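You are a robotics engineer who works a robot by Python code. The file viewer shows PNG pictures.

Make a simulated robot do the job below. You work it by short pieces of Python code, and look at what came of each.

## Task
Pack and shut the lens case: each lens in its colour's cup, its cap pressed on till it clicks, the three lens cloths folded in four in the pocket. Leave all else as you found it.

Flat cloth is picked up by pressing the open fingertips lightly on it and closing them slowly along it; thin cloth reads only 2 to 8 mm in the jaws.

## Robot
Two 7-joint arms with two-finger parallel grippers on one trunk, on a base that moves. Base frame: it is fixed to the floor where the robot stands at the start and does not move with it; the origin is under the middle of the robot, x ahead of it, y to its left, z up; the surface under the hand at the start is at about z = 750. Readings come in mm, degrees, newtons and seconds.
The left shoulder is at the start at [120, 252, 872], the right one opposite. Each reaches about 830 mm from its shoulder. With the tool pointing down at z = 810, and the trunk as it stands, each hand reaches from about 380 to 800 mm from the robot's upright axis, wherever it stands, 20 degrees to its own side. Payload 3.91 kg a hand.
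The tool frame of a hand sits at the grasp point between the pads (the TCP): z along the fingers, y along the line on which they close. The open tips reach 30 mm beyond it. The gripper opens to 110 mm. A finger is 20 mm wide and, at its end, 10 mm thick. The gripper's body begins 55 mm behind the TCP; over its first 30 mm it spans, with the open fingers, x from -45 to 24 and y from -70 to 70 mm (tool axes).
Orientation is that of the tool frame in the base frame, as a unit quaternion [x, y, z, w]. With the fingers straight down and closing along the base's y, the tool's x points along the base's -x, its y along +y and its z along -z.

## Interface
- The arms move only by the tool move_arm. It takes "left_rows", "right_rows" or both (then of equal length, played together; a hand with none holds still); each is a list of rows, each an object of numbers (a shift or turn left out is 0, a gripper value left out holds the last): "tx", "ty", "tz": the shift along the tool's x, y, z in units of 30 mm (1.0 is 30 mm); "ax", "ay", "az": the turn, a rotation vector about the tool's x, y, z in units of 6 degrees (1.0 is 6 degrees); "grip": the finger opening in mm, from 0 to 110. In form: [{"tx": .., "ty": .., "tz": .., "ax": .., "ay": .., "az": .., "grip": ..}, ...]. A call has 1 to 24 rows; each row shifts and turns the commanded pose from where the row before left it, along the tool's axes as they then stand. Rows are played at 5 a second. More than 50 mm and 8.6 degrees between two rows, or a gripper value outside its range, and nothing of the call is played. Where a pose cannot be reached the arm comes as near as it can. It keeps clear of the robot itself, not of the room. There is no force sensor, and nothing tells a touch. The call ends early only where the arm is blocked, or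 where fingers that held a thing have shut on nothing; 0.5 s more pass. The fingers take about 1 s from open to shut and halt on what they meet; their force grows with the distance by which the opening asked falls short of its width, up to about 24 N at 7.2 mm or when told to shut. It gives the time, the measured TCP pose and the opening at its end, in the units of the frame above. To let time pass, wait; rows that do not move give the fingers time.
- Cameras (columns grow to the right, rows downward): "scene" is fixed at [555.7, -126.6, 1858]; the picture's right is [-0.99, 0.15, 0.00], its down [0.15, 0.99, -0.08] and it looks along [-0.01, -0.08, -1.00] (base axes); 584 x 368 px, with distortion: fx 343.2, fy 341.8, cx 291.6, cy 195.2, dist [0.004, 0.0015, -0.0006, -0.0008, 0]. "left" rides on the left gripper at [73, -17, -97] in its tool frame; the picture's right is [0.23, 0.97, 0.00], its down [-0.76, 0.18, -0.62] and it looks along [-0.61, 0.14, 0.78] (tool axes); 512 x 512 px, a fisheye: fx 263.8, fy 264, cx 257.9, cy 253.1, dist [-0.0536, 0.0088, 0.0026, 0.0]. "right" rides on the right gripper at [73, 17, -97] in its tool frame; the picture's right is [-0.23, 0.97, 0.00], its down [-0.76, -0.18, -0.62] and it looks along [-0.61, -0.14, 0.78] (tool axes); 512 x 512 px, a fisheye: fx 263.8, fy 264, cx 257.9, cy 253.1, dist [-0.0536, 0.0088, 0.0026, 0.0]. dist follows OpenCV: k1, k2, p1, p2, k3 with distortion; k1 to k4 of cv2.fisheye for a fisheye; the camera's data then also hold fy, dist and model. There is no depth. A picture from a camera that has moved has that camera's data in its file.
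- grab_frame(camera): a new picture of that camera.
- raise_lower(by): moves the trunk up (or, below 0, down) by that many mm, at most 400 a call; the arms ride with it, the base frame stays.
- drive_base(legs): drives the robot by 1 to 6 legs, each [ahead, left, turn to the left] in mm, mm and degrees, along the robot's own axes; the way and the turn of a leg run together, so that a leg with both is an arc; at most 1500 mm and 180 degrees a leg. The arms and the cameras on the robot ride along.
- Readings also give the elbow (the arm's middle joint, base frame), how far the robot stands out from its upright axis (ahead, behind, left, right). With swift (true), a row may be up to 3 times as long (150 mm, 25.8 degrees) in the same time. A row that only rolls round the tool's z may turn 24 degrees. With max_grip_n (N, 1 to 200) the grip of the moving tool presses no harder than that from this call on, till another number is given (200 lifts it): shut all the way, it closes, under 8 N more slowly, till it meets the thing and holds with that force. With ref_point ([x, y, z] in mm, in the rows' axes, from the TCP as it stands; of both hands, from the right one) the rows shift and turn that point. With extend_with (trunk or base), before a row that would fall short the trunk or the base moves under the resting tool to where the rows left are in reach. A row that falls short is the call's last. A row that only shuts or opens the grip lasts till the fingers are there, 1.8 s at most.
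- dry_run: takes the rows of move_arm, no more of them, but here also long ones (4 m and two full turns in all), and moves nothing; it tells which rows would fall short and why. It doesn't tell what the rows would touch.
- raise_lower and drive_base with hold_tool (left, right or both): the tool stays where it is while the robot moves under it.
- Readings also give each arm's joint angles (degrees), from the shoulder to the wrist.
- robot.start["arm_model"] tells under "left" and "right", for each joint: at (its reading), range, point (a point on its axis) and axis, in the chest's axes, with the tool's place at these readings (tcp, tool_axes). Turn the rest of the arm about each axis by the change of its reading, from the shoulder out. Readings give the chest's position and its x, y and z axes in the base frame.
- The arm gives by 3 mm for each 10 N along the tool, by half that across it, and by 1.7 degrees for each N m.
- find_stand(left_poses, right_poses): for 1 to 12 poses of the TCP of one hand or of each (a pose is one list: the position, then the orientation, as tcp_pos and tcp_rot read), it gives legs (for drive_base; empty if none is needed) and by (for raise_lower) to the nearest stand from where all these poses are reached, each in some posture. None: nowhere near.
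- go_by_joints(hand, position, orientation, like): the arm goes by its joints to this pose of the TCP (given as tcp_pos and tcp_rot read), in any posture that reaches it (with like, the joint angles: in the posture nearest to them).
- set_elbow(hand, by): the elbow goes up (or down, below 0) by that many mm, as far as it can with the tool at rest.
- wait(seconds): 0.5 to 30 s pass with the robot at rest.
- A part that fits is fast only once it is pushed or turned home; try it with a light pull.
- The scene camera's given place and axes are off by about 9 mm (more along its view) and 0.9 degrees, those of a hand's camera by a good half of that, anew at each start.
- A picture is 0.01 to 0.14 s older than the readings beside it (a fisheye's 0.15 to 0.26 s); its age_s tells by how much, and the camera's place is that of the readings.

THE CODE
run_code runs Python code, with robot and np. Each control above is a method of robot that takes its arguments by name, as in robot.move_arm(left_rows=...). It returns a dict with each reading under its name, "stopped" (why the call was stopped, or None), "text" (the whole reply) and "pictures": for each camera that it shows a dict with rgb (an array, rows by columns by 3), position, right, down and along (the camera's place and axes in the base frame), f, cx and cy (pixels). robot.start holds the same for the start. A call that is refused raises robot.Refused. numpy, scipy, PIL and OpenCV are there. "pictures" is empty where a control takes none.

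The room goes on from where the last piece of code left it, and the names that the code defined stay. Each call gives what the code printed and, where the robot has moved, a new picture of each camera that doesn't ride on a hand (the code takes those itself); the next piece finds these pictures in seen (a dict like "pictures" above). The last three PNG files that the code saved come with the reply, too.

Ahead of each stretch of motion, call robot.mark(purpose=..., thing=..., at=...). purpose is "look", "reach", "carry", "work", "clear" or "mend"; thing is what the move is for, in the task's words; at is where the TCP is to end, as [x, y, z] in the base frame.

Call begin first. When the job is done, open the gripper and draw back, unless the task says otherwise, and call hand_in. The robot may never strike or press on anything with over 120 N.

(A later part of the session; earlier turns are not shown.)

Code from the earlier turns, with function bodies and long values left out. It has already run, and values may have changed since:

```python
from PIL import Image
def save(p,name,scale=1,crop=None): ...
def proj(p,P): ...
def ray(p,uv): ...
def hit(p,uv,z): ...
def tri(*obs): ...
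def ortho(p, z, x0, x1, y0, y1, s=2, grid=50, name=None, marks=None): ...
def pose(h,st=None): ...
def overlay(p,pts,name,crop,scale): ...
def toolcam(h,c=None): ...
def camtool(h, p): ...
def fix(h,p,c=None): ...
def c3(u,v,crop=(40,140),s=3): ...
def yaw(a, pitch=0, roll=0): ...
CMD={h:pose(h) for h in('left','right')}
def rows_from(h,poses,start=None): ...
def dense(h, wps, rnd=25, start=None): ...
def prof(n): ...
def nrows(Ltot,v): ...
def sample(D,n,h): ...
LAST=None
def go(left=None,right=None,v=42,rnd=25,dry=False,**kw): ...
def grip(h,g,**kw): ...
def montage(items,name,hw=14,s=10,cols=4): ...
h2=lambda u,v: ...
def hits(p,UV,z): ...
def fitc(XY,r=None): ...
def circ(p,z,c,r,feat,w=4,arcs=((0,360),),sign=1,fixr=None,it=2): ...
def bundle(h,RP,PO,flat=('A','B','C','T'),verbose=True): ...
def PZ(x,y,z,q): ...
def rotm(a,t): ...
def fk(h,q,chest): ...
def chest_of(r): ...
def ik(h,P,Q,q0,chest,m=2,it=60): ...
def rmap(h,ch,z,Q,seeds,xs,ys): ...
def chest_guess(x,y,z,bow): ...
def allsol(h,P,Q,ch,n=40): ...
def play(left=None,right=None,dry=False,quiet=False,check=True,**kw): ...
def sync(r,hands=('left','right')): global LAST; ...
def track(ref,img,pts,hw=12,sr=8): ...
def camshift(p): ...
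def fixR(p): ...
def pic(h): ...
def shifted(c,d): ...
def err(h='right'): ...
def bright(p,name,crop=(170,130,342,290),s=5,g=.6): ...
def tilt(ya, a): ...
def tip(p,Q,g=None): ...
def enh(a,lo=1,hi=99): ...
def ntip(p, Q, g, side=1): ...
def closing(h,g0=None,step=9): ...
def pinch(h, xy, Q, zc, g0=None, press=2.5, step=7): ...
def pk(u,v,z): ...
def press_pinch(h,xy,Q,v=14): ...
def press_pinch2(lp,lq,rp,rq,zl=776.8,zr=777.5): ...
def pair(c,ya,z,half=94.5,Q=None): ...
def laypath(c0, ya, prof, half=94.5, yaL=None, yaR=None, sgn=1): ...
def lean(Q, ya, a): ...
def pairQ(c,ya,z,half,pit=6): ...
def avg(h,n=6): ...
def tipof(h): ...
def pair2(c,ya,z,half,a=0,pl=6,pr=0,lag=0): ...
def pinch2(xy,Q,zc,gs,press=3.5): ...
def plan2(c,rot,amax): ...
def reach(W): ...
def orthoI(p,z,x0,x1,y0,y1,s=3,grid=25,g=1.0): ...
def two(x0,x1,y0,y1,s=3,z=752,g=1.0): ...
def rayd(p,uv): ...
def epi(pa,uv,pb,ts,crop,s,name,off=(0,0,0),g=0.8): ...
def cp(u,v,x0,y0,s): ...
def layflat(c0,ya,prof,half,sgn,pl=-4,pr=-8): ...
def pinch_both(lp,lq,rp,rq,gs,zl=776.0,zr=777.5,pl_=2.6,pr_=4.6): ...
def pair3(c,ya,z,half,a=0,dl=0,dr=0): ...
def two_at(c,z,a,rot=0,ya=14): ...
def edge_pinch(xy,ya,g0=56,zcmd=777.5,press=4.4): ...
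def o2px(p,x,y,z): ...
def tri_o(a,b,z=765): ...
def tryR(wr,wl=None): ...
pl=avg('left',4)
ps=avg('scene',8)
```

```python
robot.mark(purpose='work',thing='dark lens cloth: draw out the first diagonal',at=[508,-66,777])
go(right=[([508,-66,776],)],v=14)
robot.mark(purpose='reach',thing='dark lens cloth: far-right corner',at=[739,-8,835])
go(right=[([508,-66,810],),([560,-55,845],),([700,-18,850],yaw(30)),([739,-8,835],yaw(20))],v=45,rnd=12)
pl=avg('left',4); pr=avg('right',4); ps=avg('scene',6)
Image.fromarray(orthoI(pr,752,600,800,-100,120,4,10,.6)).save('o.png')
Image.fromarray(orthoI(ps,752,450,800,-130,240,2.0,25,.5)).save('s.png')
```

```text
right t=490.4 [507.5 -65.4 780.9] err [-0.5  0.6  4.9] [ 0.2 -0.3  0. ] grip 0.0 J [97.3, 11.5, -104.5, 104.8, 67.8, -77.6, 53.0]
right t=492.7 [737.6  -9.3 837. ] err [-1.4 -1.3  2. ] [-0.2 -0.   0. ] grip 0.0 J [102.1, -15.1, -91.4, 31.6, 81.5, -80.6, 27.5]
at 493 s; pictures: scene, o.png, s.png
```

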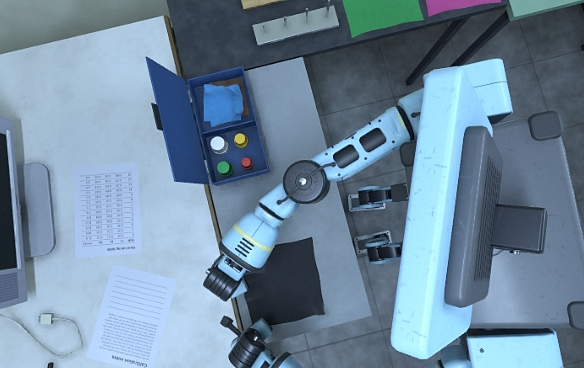

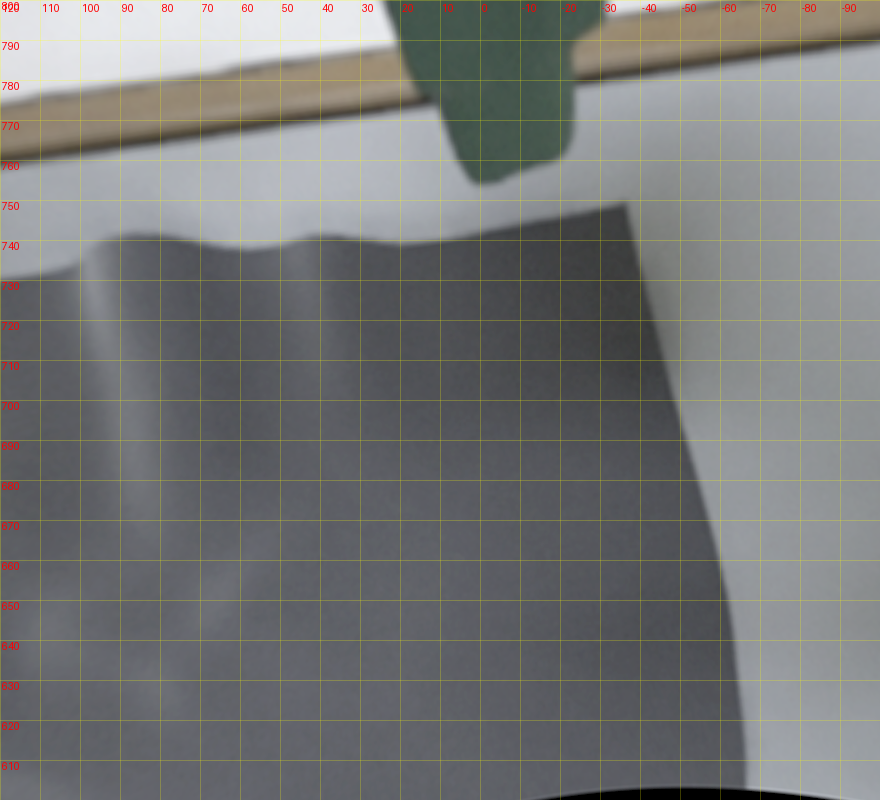

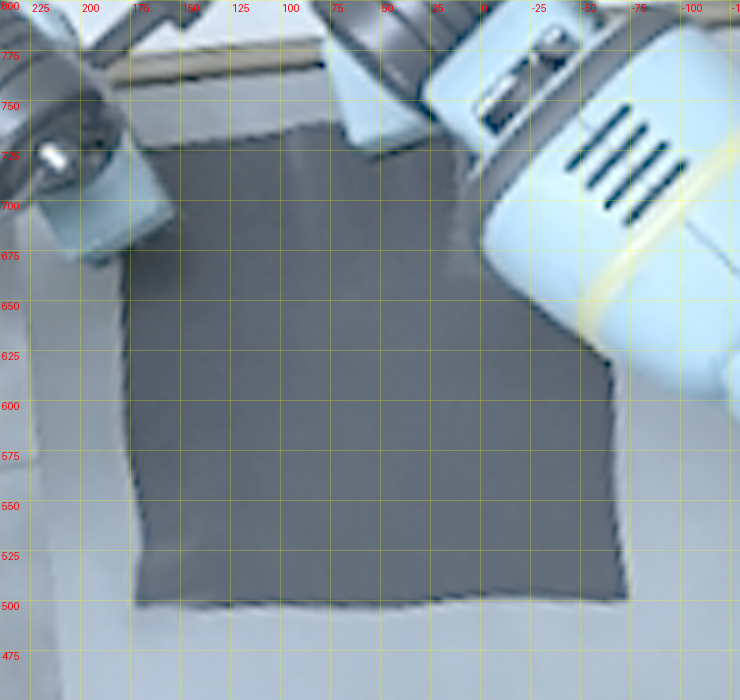

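```python
robot.mark(purpose='work',thing='dark lens cloth: draw out the far edge',at=[739,-48,777])
go(right=[([739,-24,805],),([739,-24,776],)],v=20,rnd=6)
assert LAST['right_tcp_pos'][2]>778.5
go(right=[([738.5,-47,776],)],v=12)
robot.mark(purpose='reach',thing='dark lens cloth: near-left corner',at=[510,153,835])
go(left=[([715,168.5,810],),([660,165,845],),([540,155,848],yaw(100)),([510,153,835],yaw(95))],v=45,rnd=12)
pl=avg('left',4); pr=avg('right',4); ps=avg('scene',6)
Image.fromarray(orthoI(pl,752,450,760,-30,220,3,10,.6)).save('o.png')
Image.fromarray(orthoI(ps,752,450,800,-130,240,2.0,25,.5)).save('s.png')
```

```text
right t=494.1 [738.1 -25.6 781.5] err [-0.9 -1.6  5.5] [-0.1 -0.1  0.2] grip 0.0 J [96.5, -16.7, -91.6, 24.1, 78.9, -75.4, 22.3]
right t=494.9 [737.6 -46.2 781.2] err [-0.9  0.8  5.2] [ 0.2 -0.2  0.3] grip 0.0 J [98.0, -9.4, -95.7, 36.0, 82.1, -74.5, 27.0]
left t=497.5 [511.  152.3 834.1] err [ 1.  -0.7 -0.9] [ 0.1 -0.2  0.1] grip 0.0 J [99.2, 55.9, -98.3, 128.8, -110.9, 79.3, -9.3]
at 498 s; pictures: scene, o.png, s.png
```

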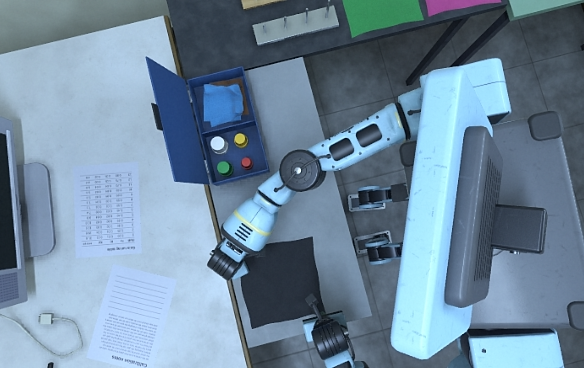

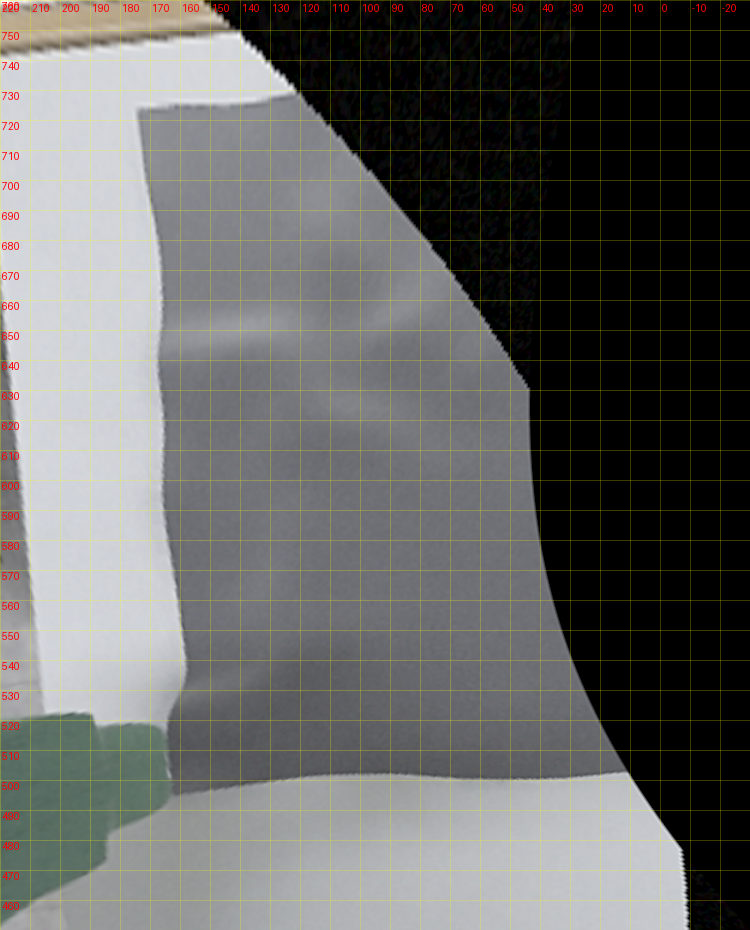

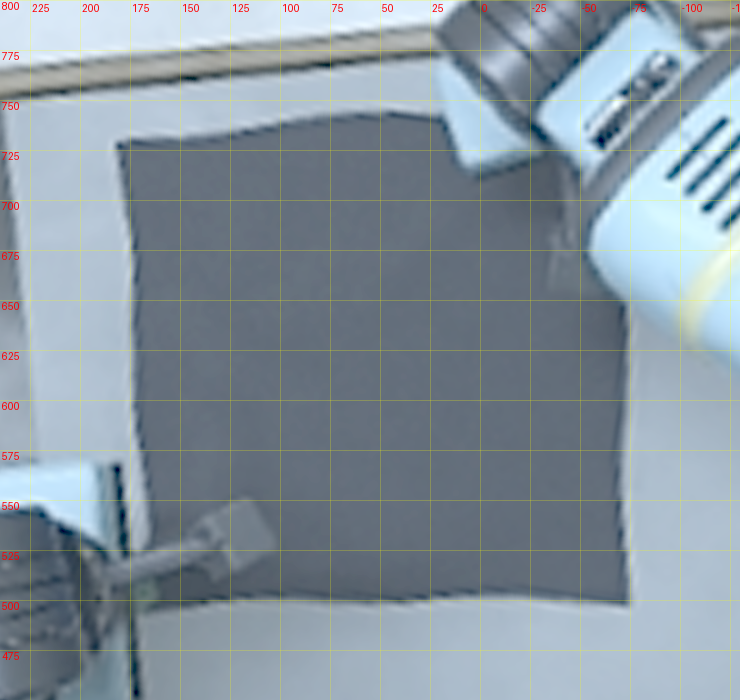

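```python
robot.mark(purpose='work',thing='dark lens cloth: draw out the second diagonal',at=[491,154,776])
go(left=[([504,153,802],),([504,153,775.5],)],v=20,rnd=6)
assert LAST['left_tcp_pos'][2]>776.3
go(left=[([490,154,775.5],)],v=10)
ps=avg('scene',6)
Image.fromarray(orthoI(ps,752,450,800,-130,240,2.6,25,.5)).save('s.png')
```

```text
left t=498.8 [505.8 152.4 779.9] err [ 1.8 -0.6  4.4] [ 0.  -0.3  0.1] grip 0.0 J [93.5, 53.9, -102.2, 124.3, -118.3, 73.7, -9.0]
left t=499.6 [494.6 151.9 780. ] err [ 4.6 -2.1  4.5] [-0.1 -0.7  0.1] grip 0.0 J [92.8, 54.8, -102.4, 126.6, -120.0, 73.9, -7.4]
at 500 s; pictures: scene, s.png
```

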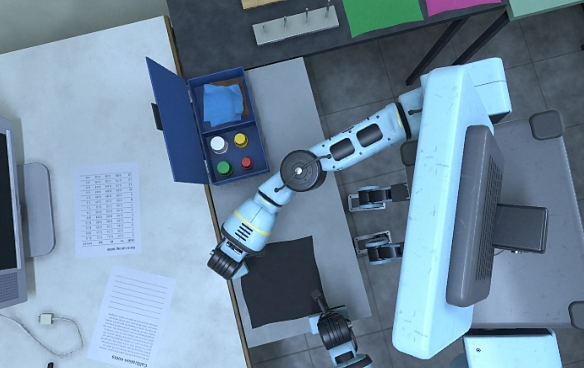

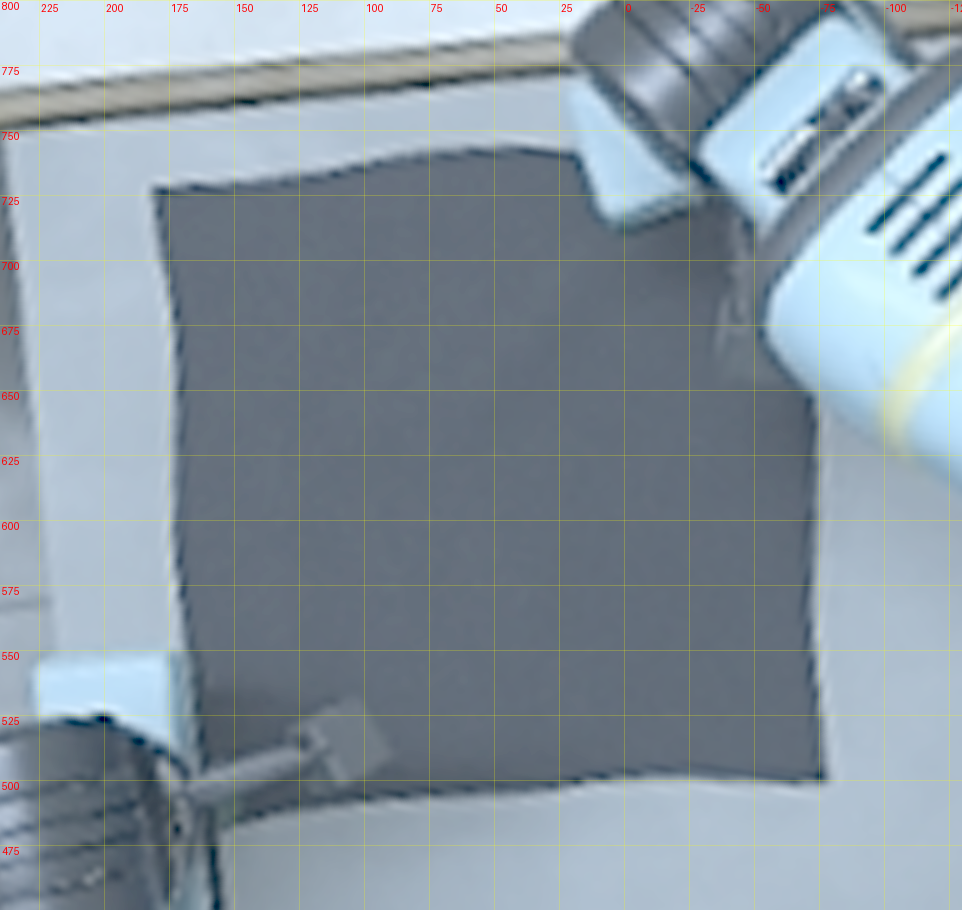

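```python
robot.mark(purpose='reach',thing='dark lens cloth: both ends of its midline',at=[624,-52,880])
go(left=[([492,154,812],),([560,150,875],yaw(95),46),([604,147,880],yaw(95),46)],right=[([738.5,-47,812],),([680,-50,875],yaw(65),46),([624,-52,880],yaw(95),46)],v=45,rnd=12)
pl=avg('left',5); pr=avg('right',5); ps=avg('scene',6)
Image.fromarray(orthoI(pl,752,460,780,-100,220,3,10,.6)).save('o.png')
Image.fromarray(orthoI(pr,752,460,780,-120,200,3,10,.6)).save('r.png')
Image.fromarray(orthoI(ps,752,450,800,-130,240,2.0,25,.5)).save('s.png')
```

```text
left t=502.7 [605.9 146.3 878.8] err [ 1.9 -0.7 -1.2] [ 0.1 -0.1  0.2] grip 46.0 J [105.7, 48.7, -93.3, 111.9, -99.8, 82.8, -20.8]
right t=502.7 [623.7 -52.8 881.7] err [-0.3 -0.8  1.7] [-0.2  0.1 -0.2] grip 46.2 J [108.8, 8.2, -96.1, 86.9, 84.1, -83.0, -15.4]
at 503 s; pictures: scene, o.png, r.png, s.png
```

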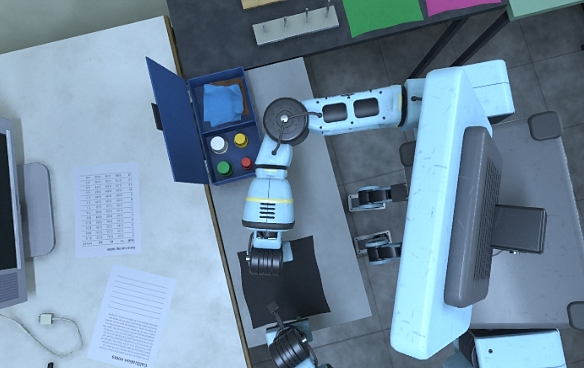

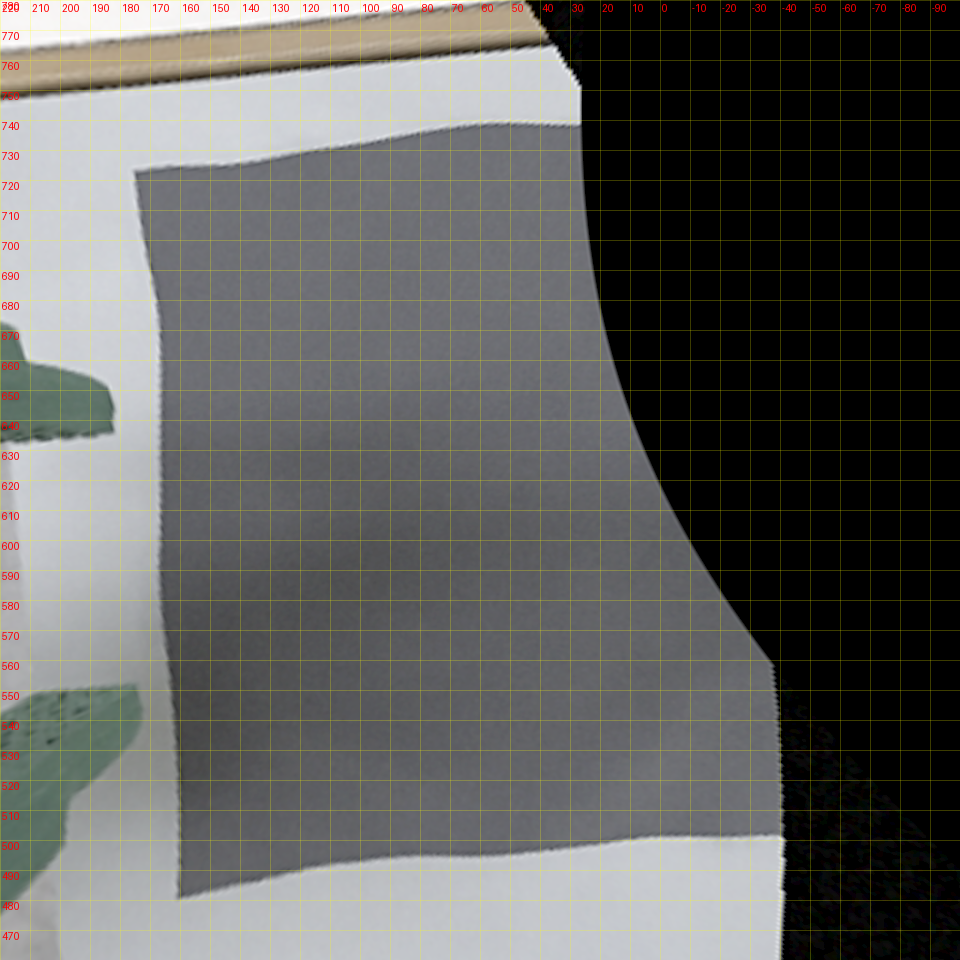

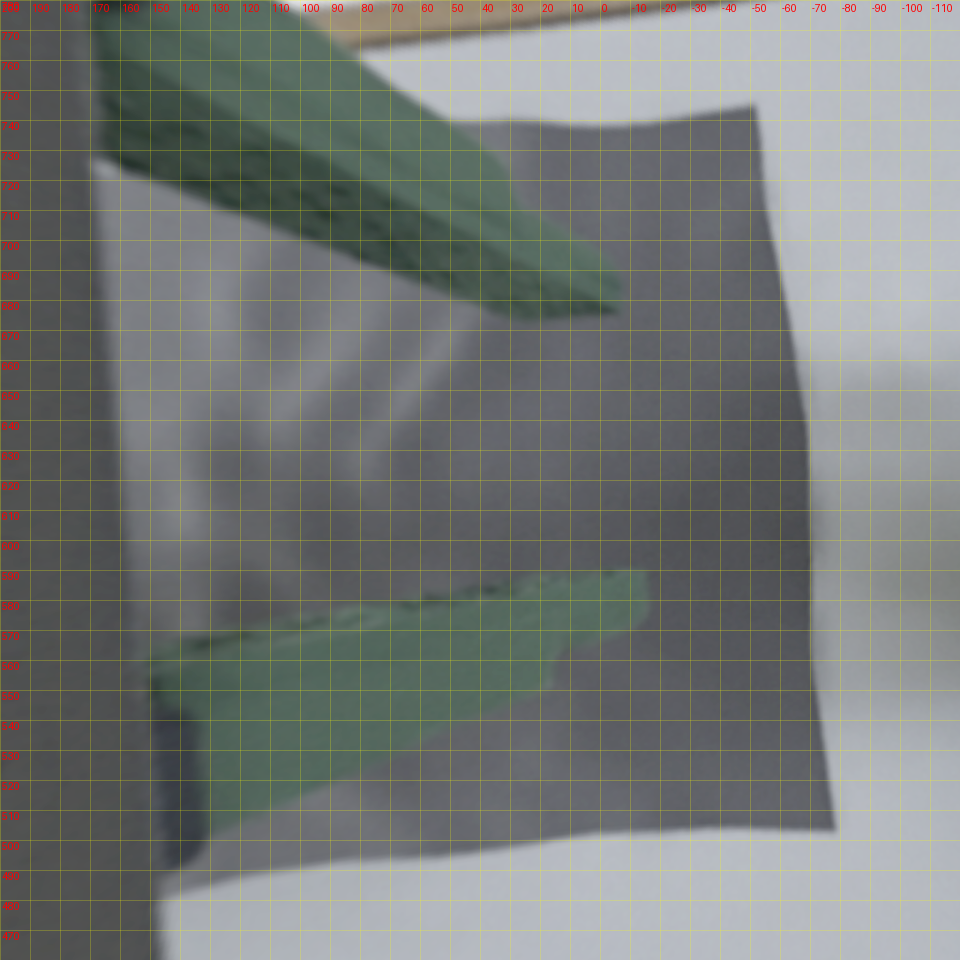

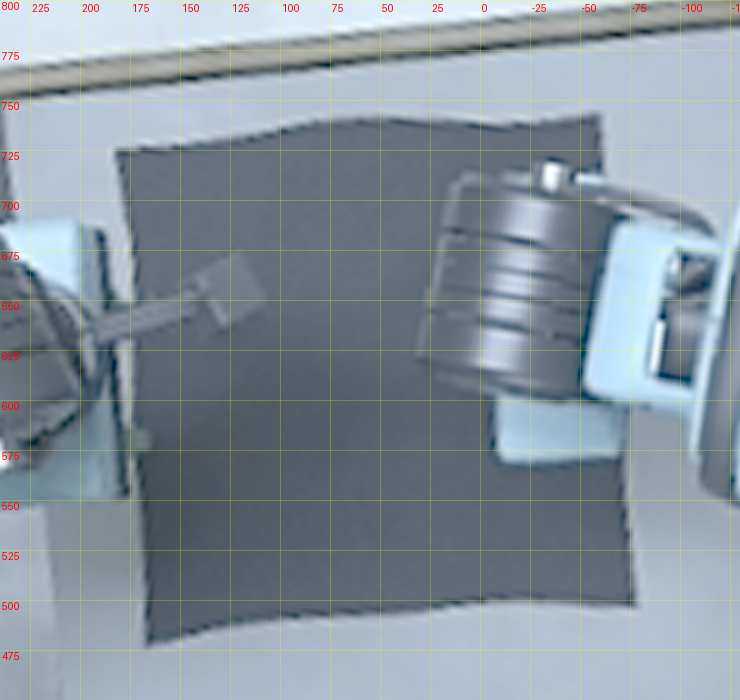

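```python
robot.mark(purpose='reach',thing='dark lens cloth: both ends of its midline',at=[623,-49,777])
lp,rp=(603,147.5),(623,-49)
pinch_both(lp,yaw(95),rp,yaw(95),[38,30,22,14,0],zl=776,zr=777,pl_=2.8,pr_=4.1)
pl=avg('left',3); pr=avg('right',3)
bright(pl,'l.png',(130,100,380,300),4,.6); bright(pr,'r.png',(130,100,380,300),4,.6)
```

```text
left t=505.0 [604.5 146.8 779. ] err [ 1.5 -0.7  3. ] [0.1 0.2 0.2] grip 46.0 J [96.2, 45.2, -98.2, 104.1, -108.6, 72.9, -22.2]
right t=505.0 [622.5 -49.6 780.9] err [-0.5 -0.6  3.9] [-0.1 -0.1 -0.2] grip 46.2 J [99.5, 5.3, -101.9, 78.7, 76.9, -74.4, -17.9]
left t=511.8 [605.4 146.4 779.1] err [ 2.4 -1.1  2.9] [ 0.  -0.2  0.2] grip 3.5 J [96.1, 45.3, -98.1, 104.2, -109.1, 72.8, -22.0]
right t=511.8 [622.5 -49.7 780.8] err [-0.5 -0.7  4. ] [-0.1  0.1 -0.1] grip 4.8 J [99.5, 5.2, -101.8, 78.5, 77.1, -74.6, -18.3]
at 512 s; pictures: scene, l.png, r.png
```

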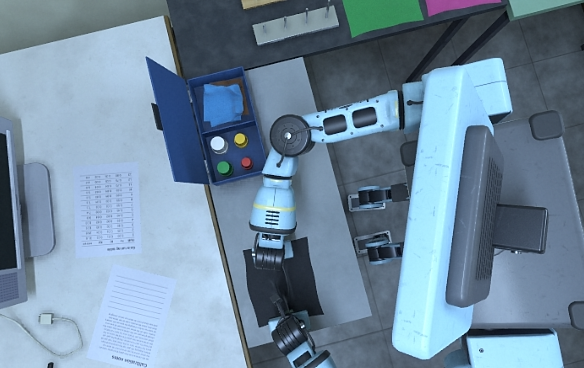

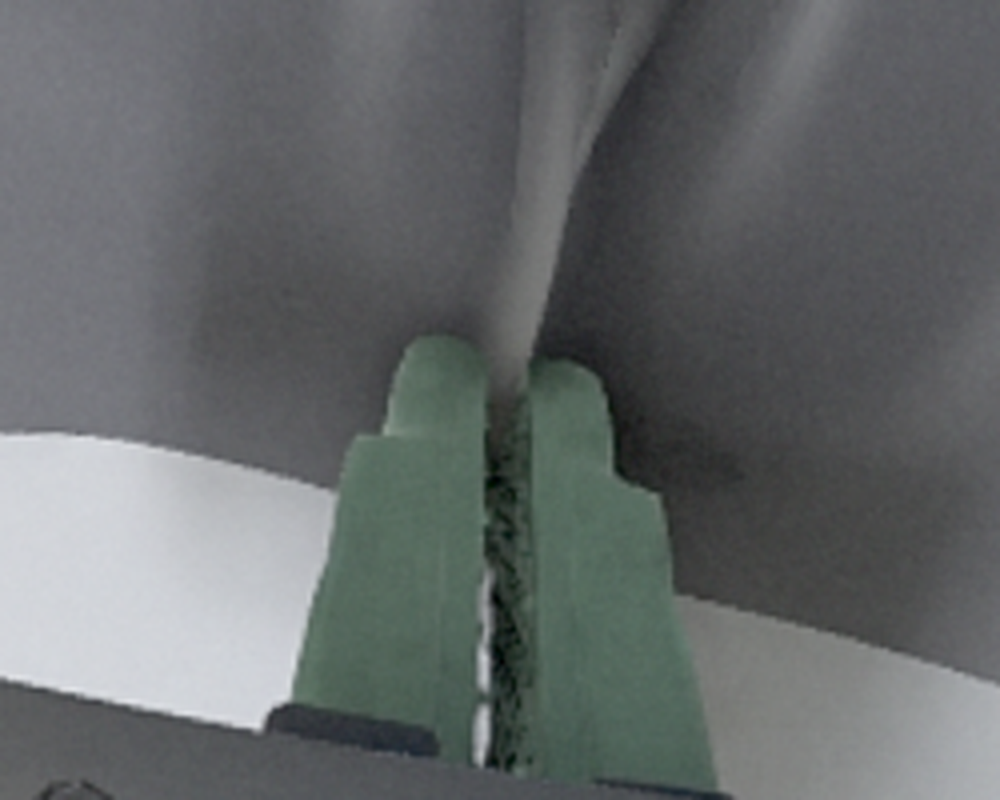

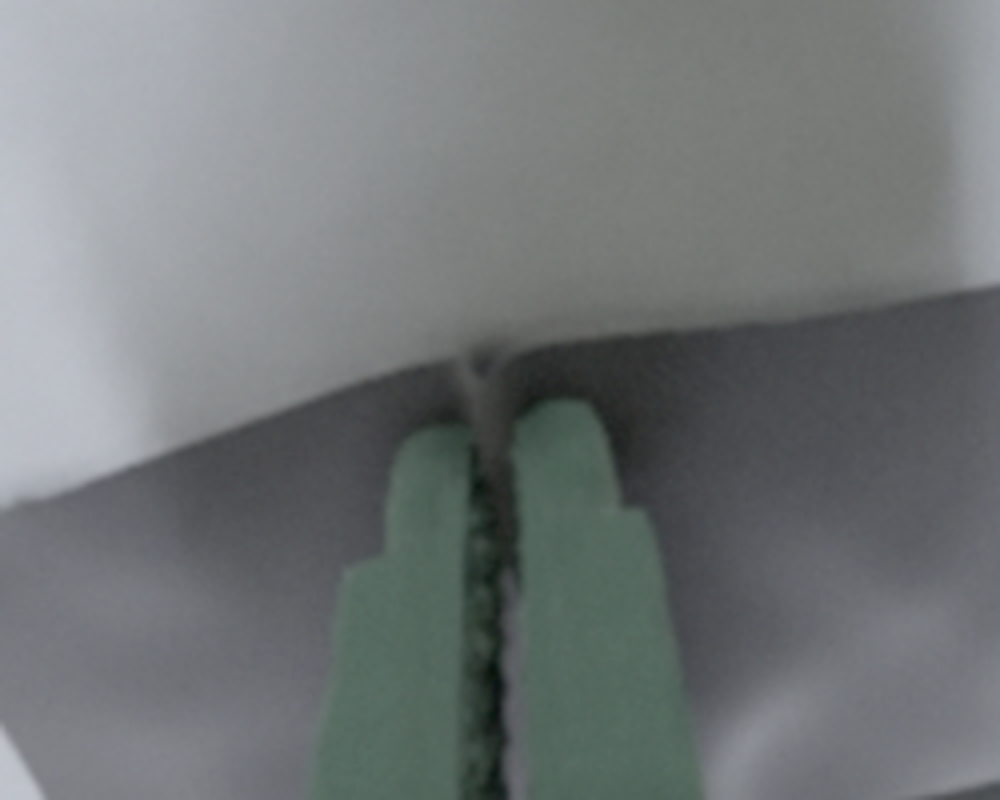

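```python
robot.mark(purpose='work',thing='dark lens cloth: first fold, lift by the midline',at=[664,-100,928])
w1=(tip([603,146,790],yaw(95)),tip([623,-47.5,790],yaw(95)))
w2=pair3((622,42),95,850,100.5); w3=pair3((655,0),95,898,100.5)
print(reach([w1,w2,w3]))
go(left=[w1[0],w2[0],w3[0]],right=[w1[1],w2[1],w3[1]],v=18,rnd=15)
pl=avg('left',3); pr=avg('right',3)
bright(pl,'l.png',(0,0,512,400),2,.6); bright(pr,'r.png',(0,0,512,400),2,.6)
```

```text
every row is in reach
left t=515.2 [645.8  85.3 926.6] err [ 0.6 -0.8 -1.4] [0.2 0.  0.1] grip 2.4 J [110.2, 36.7, -90.1, 102.0, -94.5, 87.9, -19.5]
right t=515.2 [ 662.9 -100.8  929.8] err [-0.9 -0.7  1.8] [-0.4  0.1 -0.2] grip 2.2 J [112.4, 14.2, -92.4, 85.4, 87.6, -87.3, -23.5]
at 515 s; pictures: scene, l.png, r.png
```

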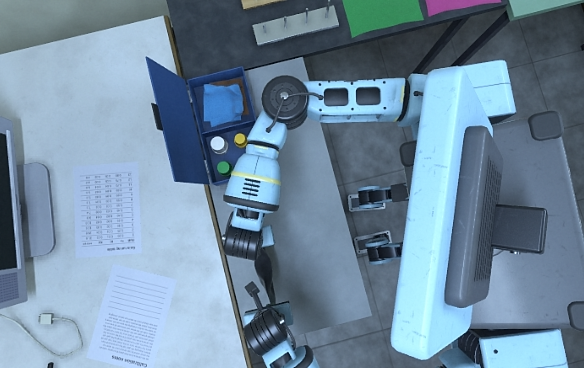

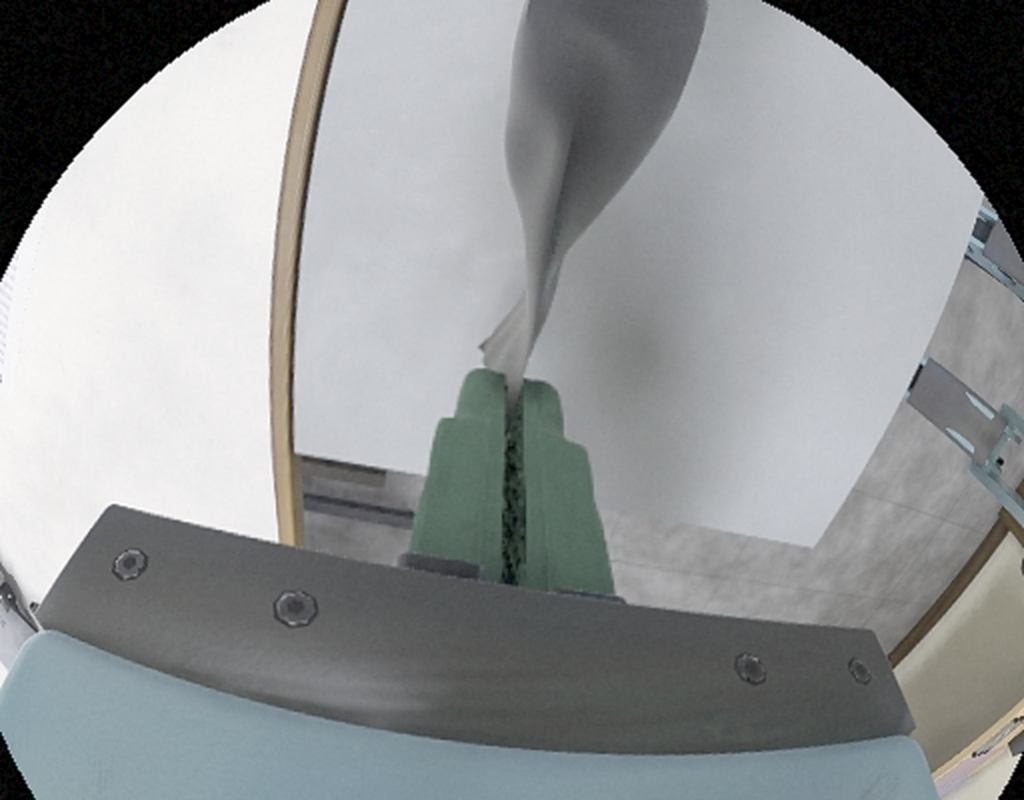

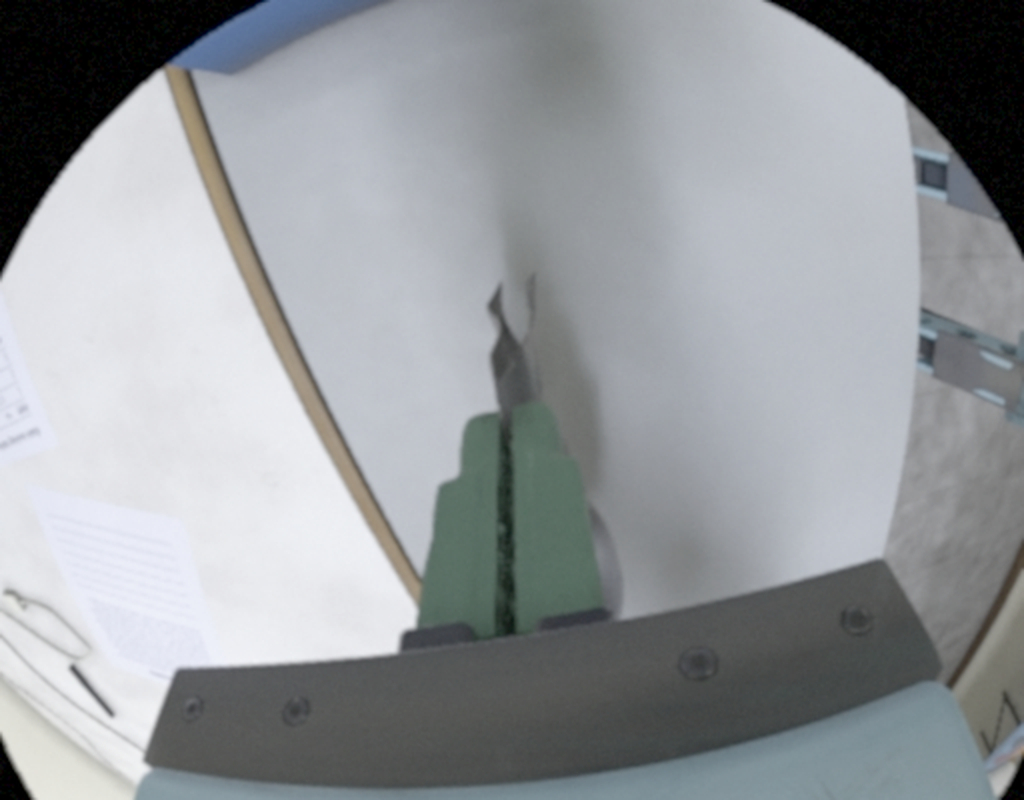

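```python
nn=np.array([-np.sin(np.radians(95)),np.cos(np.radians(95))]); c0=np.array([655.,0])
W=[pair3(c0+d*nn,95,z,100.5,a) for d,z,a in [(4,868,0),(22,841,4),(60,804,11),(103,775,17),(143,761,20)]]
print(reach(W))
robot.mark(purpose='work',thing='dark lens cloth: first fold, lay it down',at=list(W[-1][1][0].round()))
go(left=[w[0] for w in W],right=[w[1] for w in W],v=18,rnd=12)
ps=avg('scene',4); pl=avg('left',3); pr=avg('right',3)
Image.fromarray(orthoI(ps,752,430,760,-180,180,2.6,25,.5)).save('s.png')
bright(pl,'l.png',(0,0,512,400),2,.6); bright(pr,'r.png',(0,0,512,400),2,.6)
```

```text
every row is in reach
left t=518.5 [493.4  72.  788.1] err [ 0.8 -0.8 -1.1] [-0.1 -0.1  0.3] grip 2.4 J [91.1, 39.5, -107.3, 133.1, -145.7, 86.0, 17.2]
right t=518.5 [ 510.5 -114.9  791.2] err [-0.6 -1.4  2. ] [-0.3  0.2 -0.1] grip 2.2 J [98.5, 19.0, -110.8, 121.3, 43.0, -82.5, 17.0]
at 519 s; pictures: scene, s.png, l.png, r.png
```

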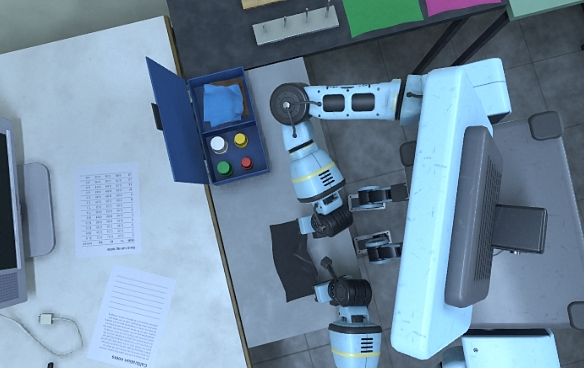

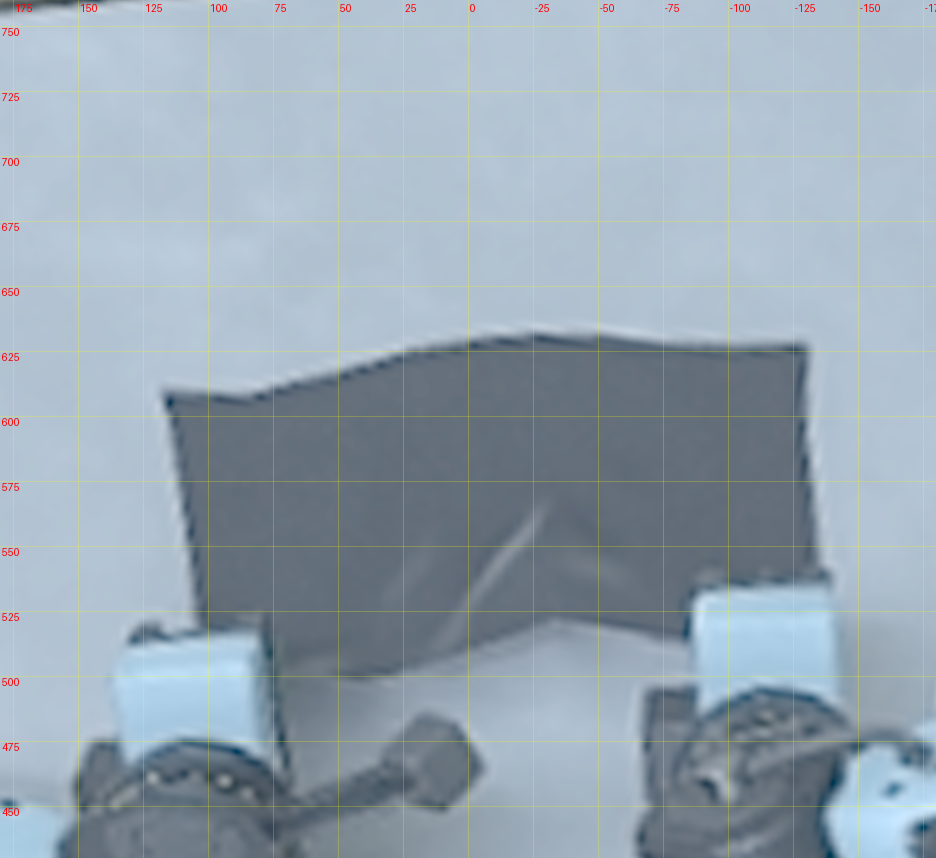

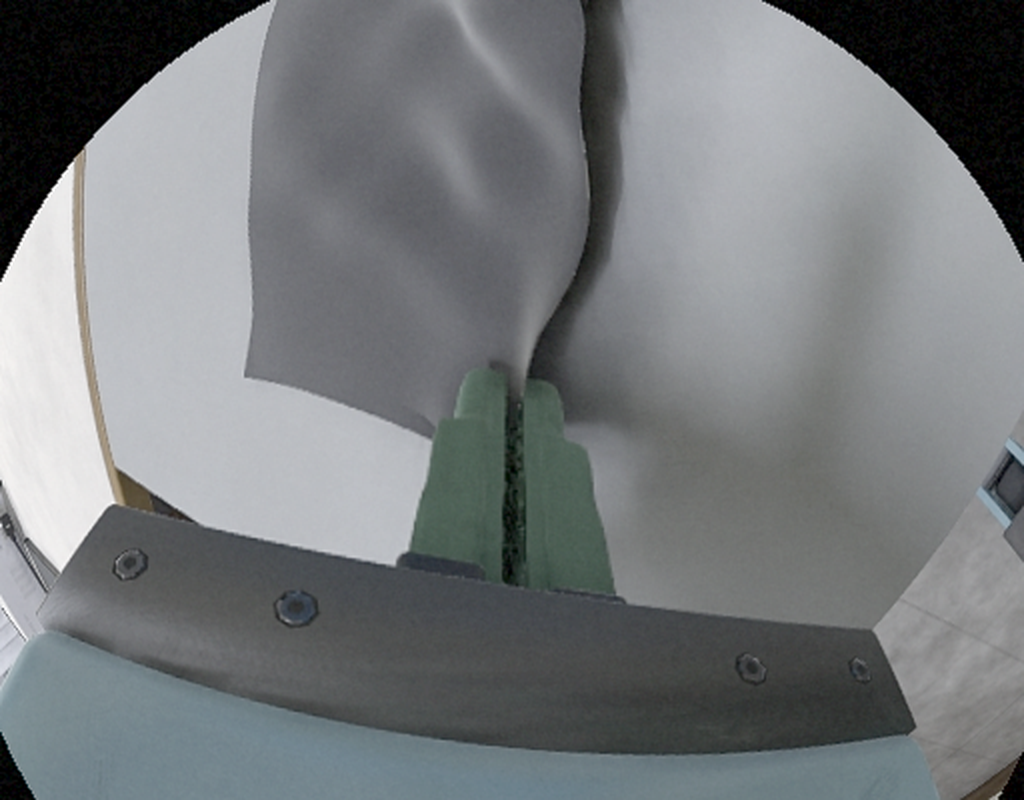

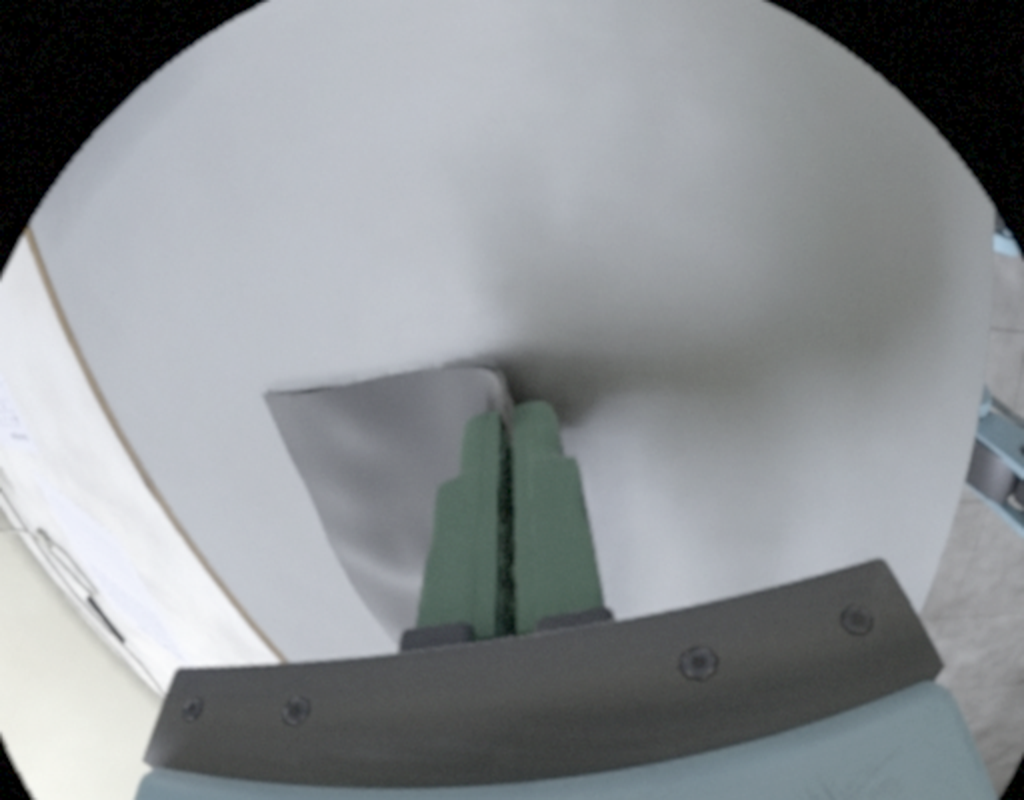

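```python
w=pair3(c0+146*nn,95,760.5,104.5,20)
go(left=[w[0]],right=[w[1]],v=6)
ps=avg('scene',4)
Image.fromarray(orthoI(ps,752,430,760,-180,180,2.6,25,.5)).save('s.png')
pl=avg('left',3); bright(pl,'l.png',(0,0,512,400),2,.6)
```

```text
left t=519.1 [489.8  75.9 787.2] err [ 0.6 -0.6 -1.5] [-0.1 -0.1  0.3] grip 2.4 J [90.9, 40.3, -107.6, 133.8, -146.2, 86.1, 17.3]
right t=519.1 [ 507.5 -118.5  791.4] err [-0.9 -0.8  2.7] [-0.1  0.2 -0.1] grip 2.2 J [99.5, 19.3, -111.7, 122.3, 43.1, -82.1, 17.9]
at 519 s; pictures: scene, s.png, l.png
```

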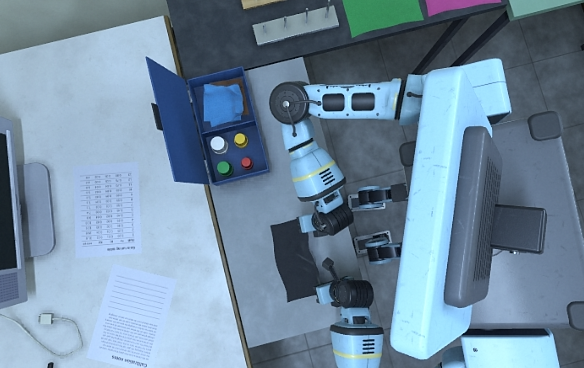

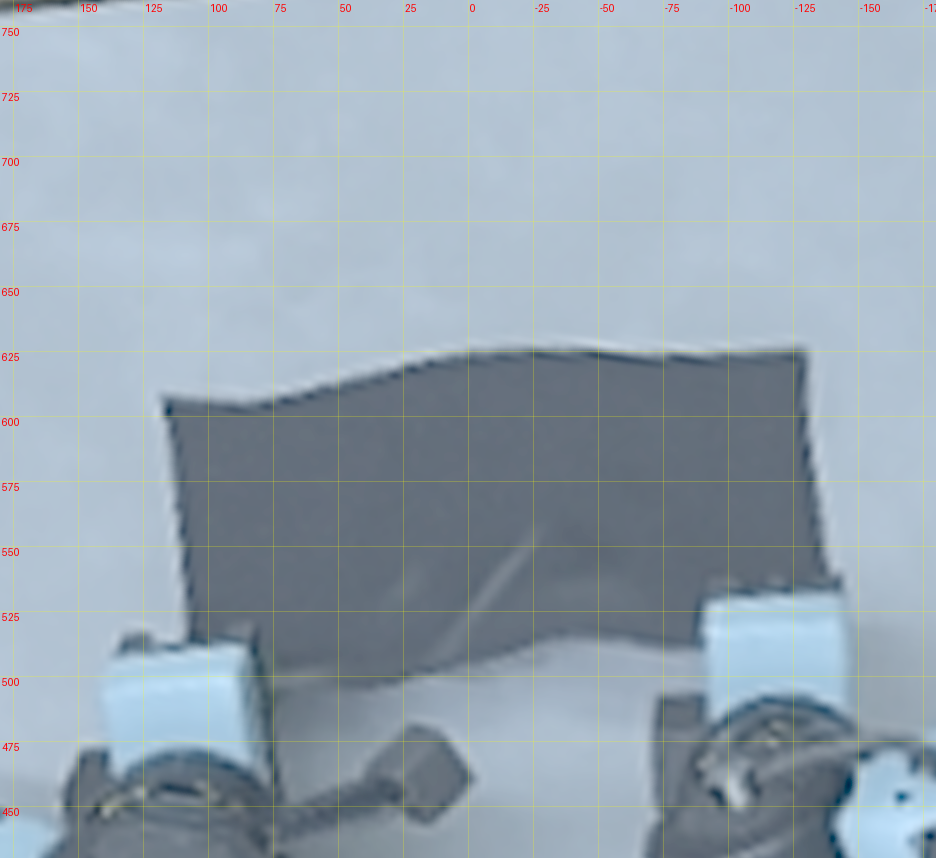

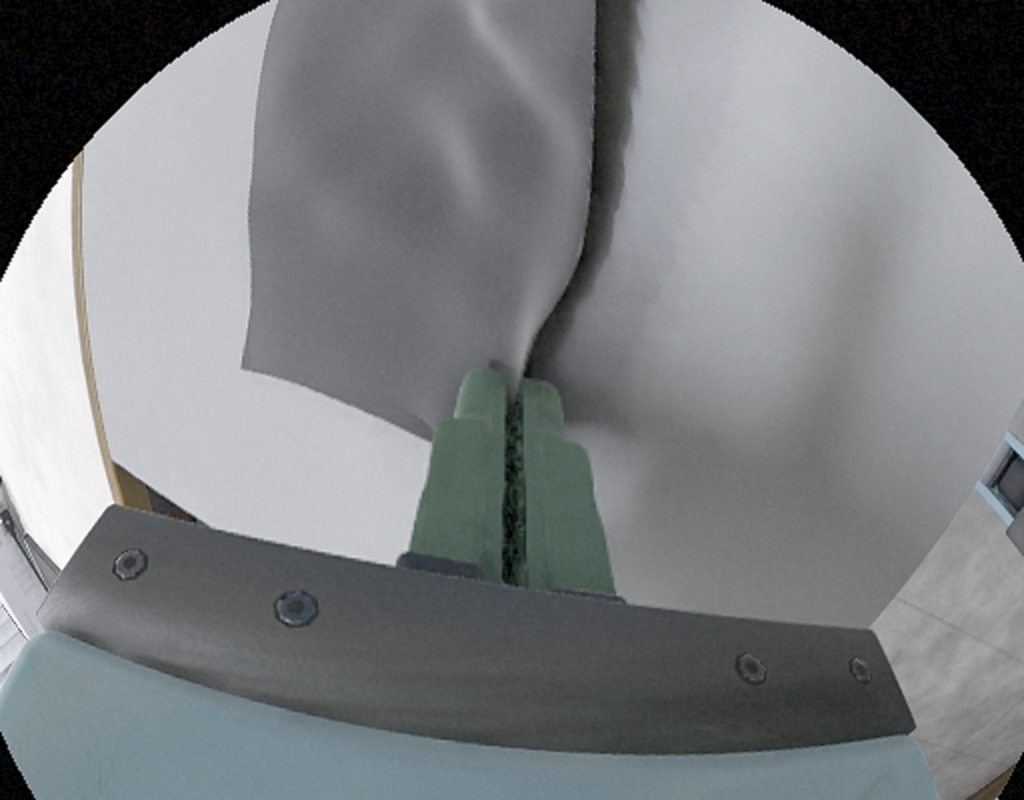

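```python
robot.mark(purpose='clear',thing='dark lens cloth',at=[520,-85,880])
w1=pair3(c0+162*nn,95,767,104.5,20); w2=pair3(c0+166*nn,95,797,104.5,16)
play(left=[(CMD['left'][0],CMD['left'][1],30)],right=[(CMD['right'][0],CMD['right'][1],30)])
L=[w1[0],w2[0],([545,85,875],yaw(135),70),([600,50,885],yaw(185,6),70)]
R=[w1[1],w2[1],([505,-115,875],yaw(55),70),([525,-75,885],yaw(5,6),70)]
print(reach(list(zip(L,R))))
go(left=L,right=R,v=32,rnd=10)
ps=avg('scene',4); pl=avg('left',5); pr=avg('right',5)
two(460,680,-170,150,3,753,.6)
Image.fromarray(orthoI(ps,752,430,760,-180,180,2,25,.5)).save('s.png')
```

```text
left t=520.0 [489.9  76.  787.1] err [ 0.7 -0.5 -1.6] [-0.   0.   0.3] grip 30.4 J [90.9, 40.3, -107.6, 133.8, -146.2, 86.1, 17.3]
right t=520.0 [ 507.9 -118.6  791.4] err [-0.5 -0.9  2.7] [-0.3  0.2 -0.1] grip 30.1 J [99.4, 19.3, -111.7, 122.2, 43.1, -82.1, 17.8]
every row is in reach
left t=524.7 [601.4  49.7 883.8] err [ 1.4 -0.3 -1.2] [ 0.2 -0.1  0.3] grip 70.4 J [97.9, 32.6, -82.3, 104.4, -98.7, 93.5, 76.1]
right t=524.7 [523.7 -75.1 887.6] err [-1.3 -0.1  2.6] [-0.1  0.  -0.2] grip 70.2 J [97.5, 14.8, -87.2, 114.7, 67.8, -96.0, 93.2]
at 525 s; pictures: scene, o.png, s.png
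```

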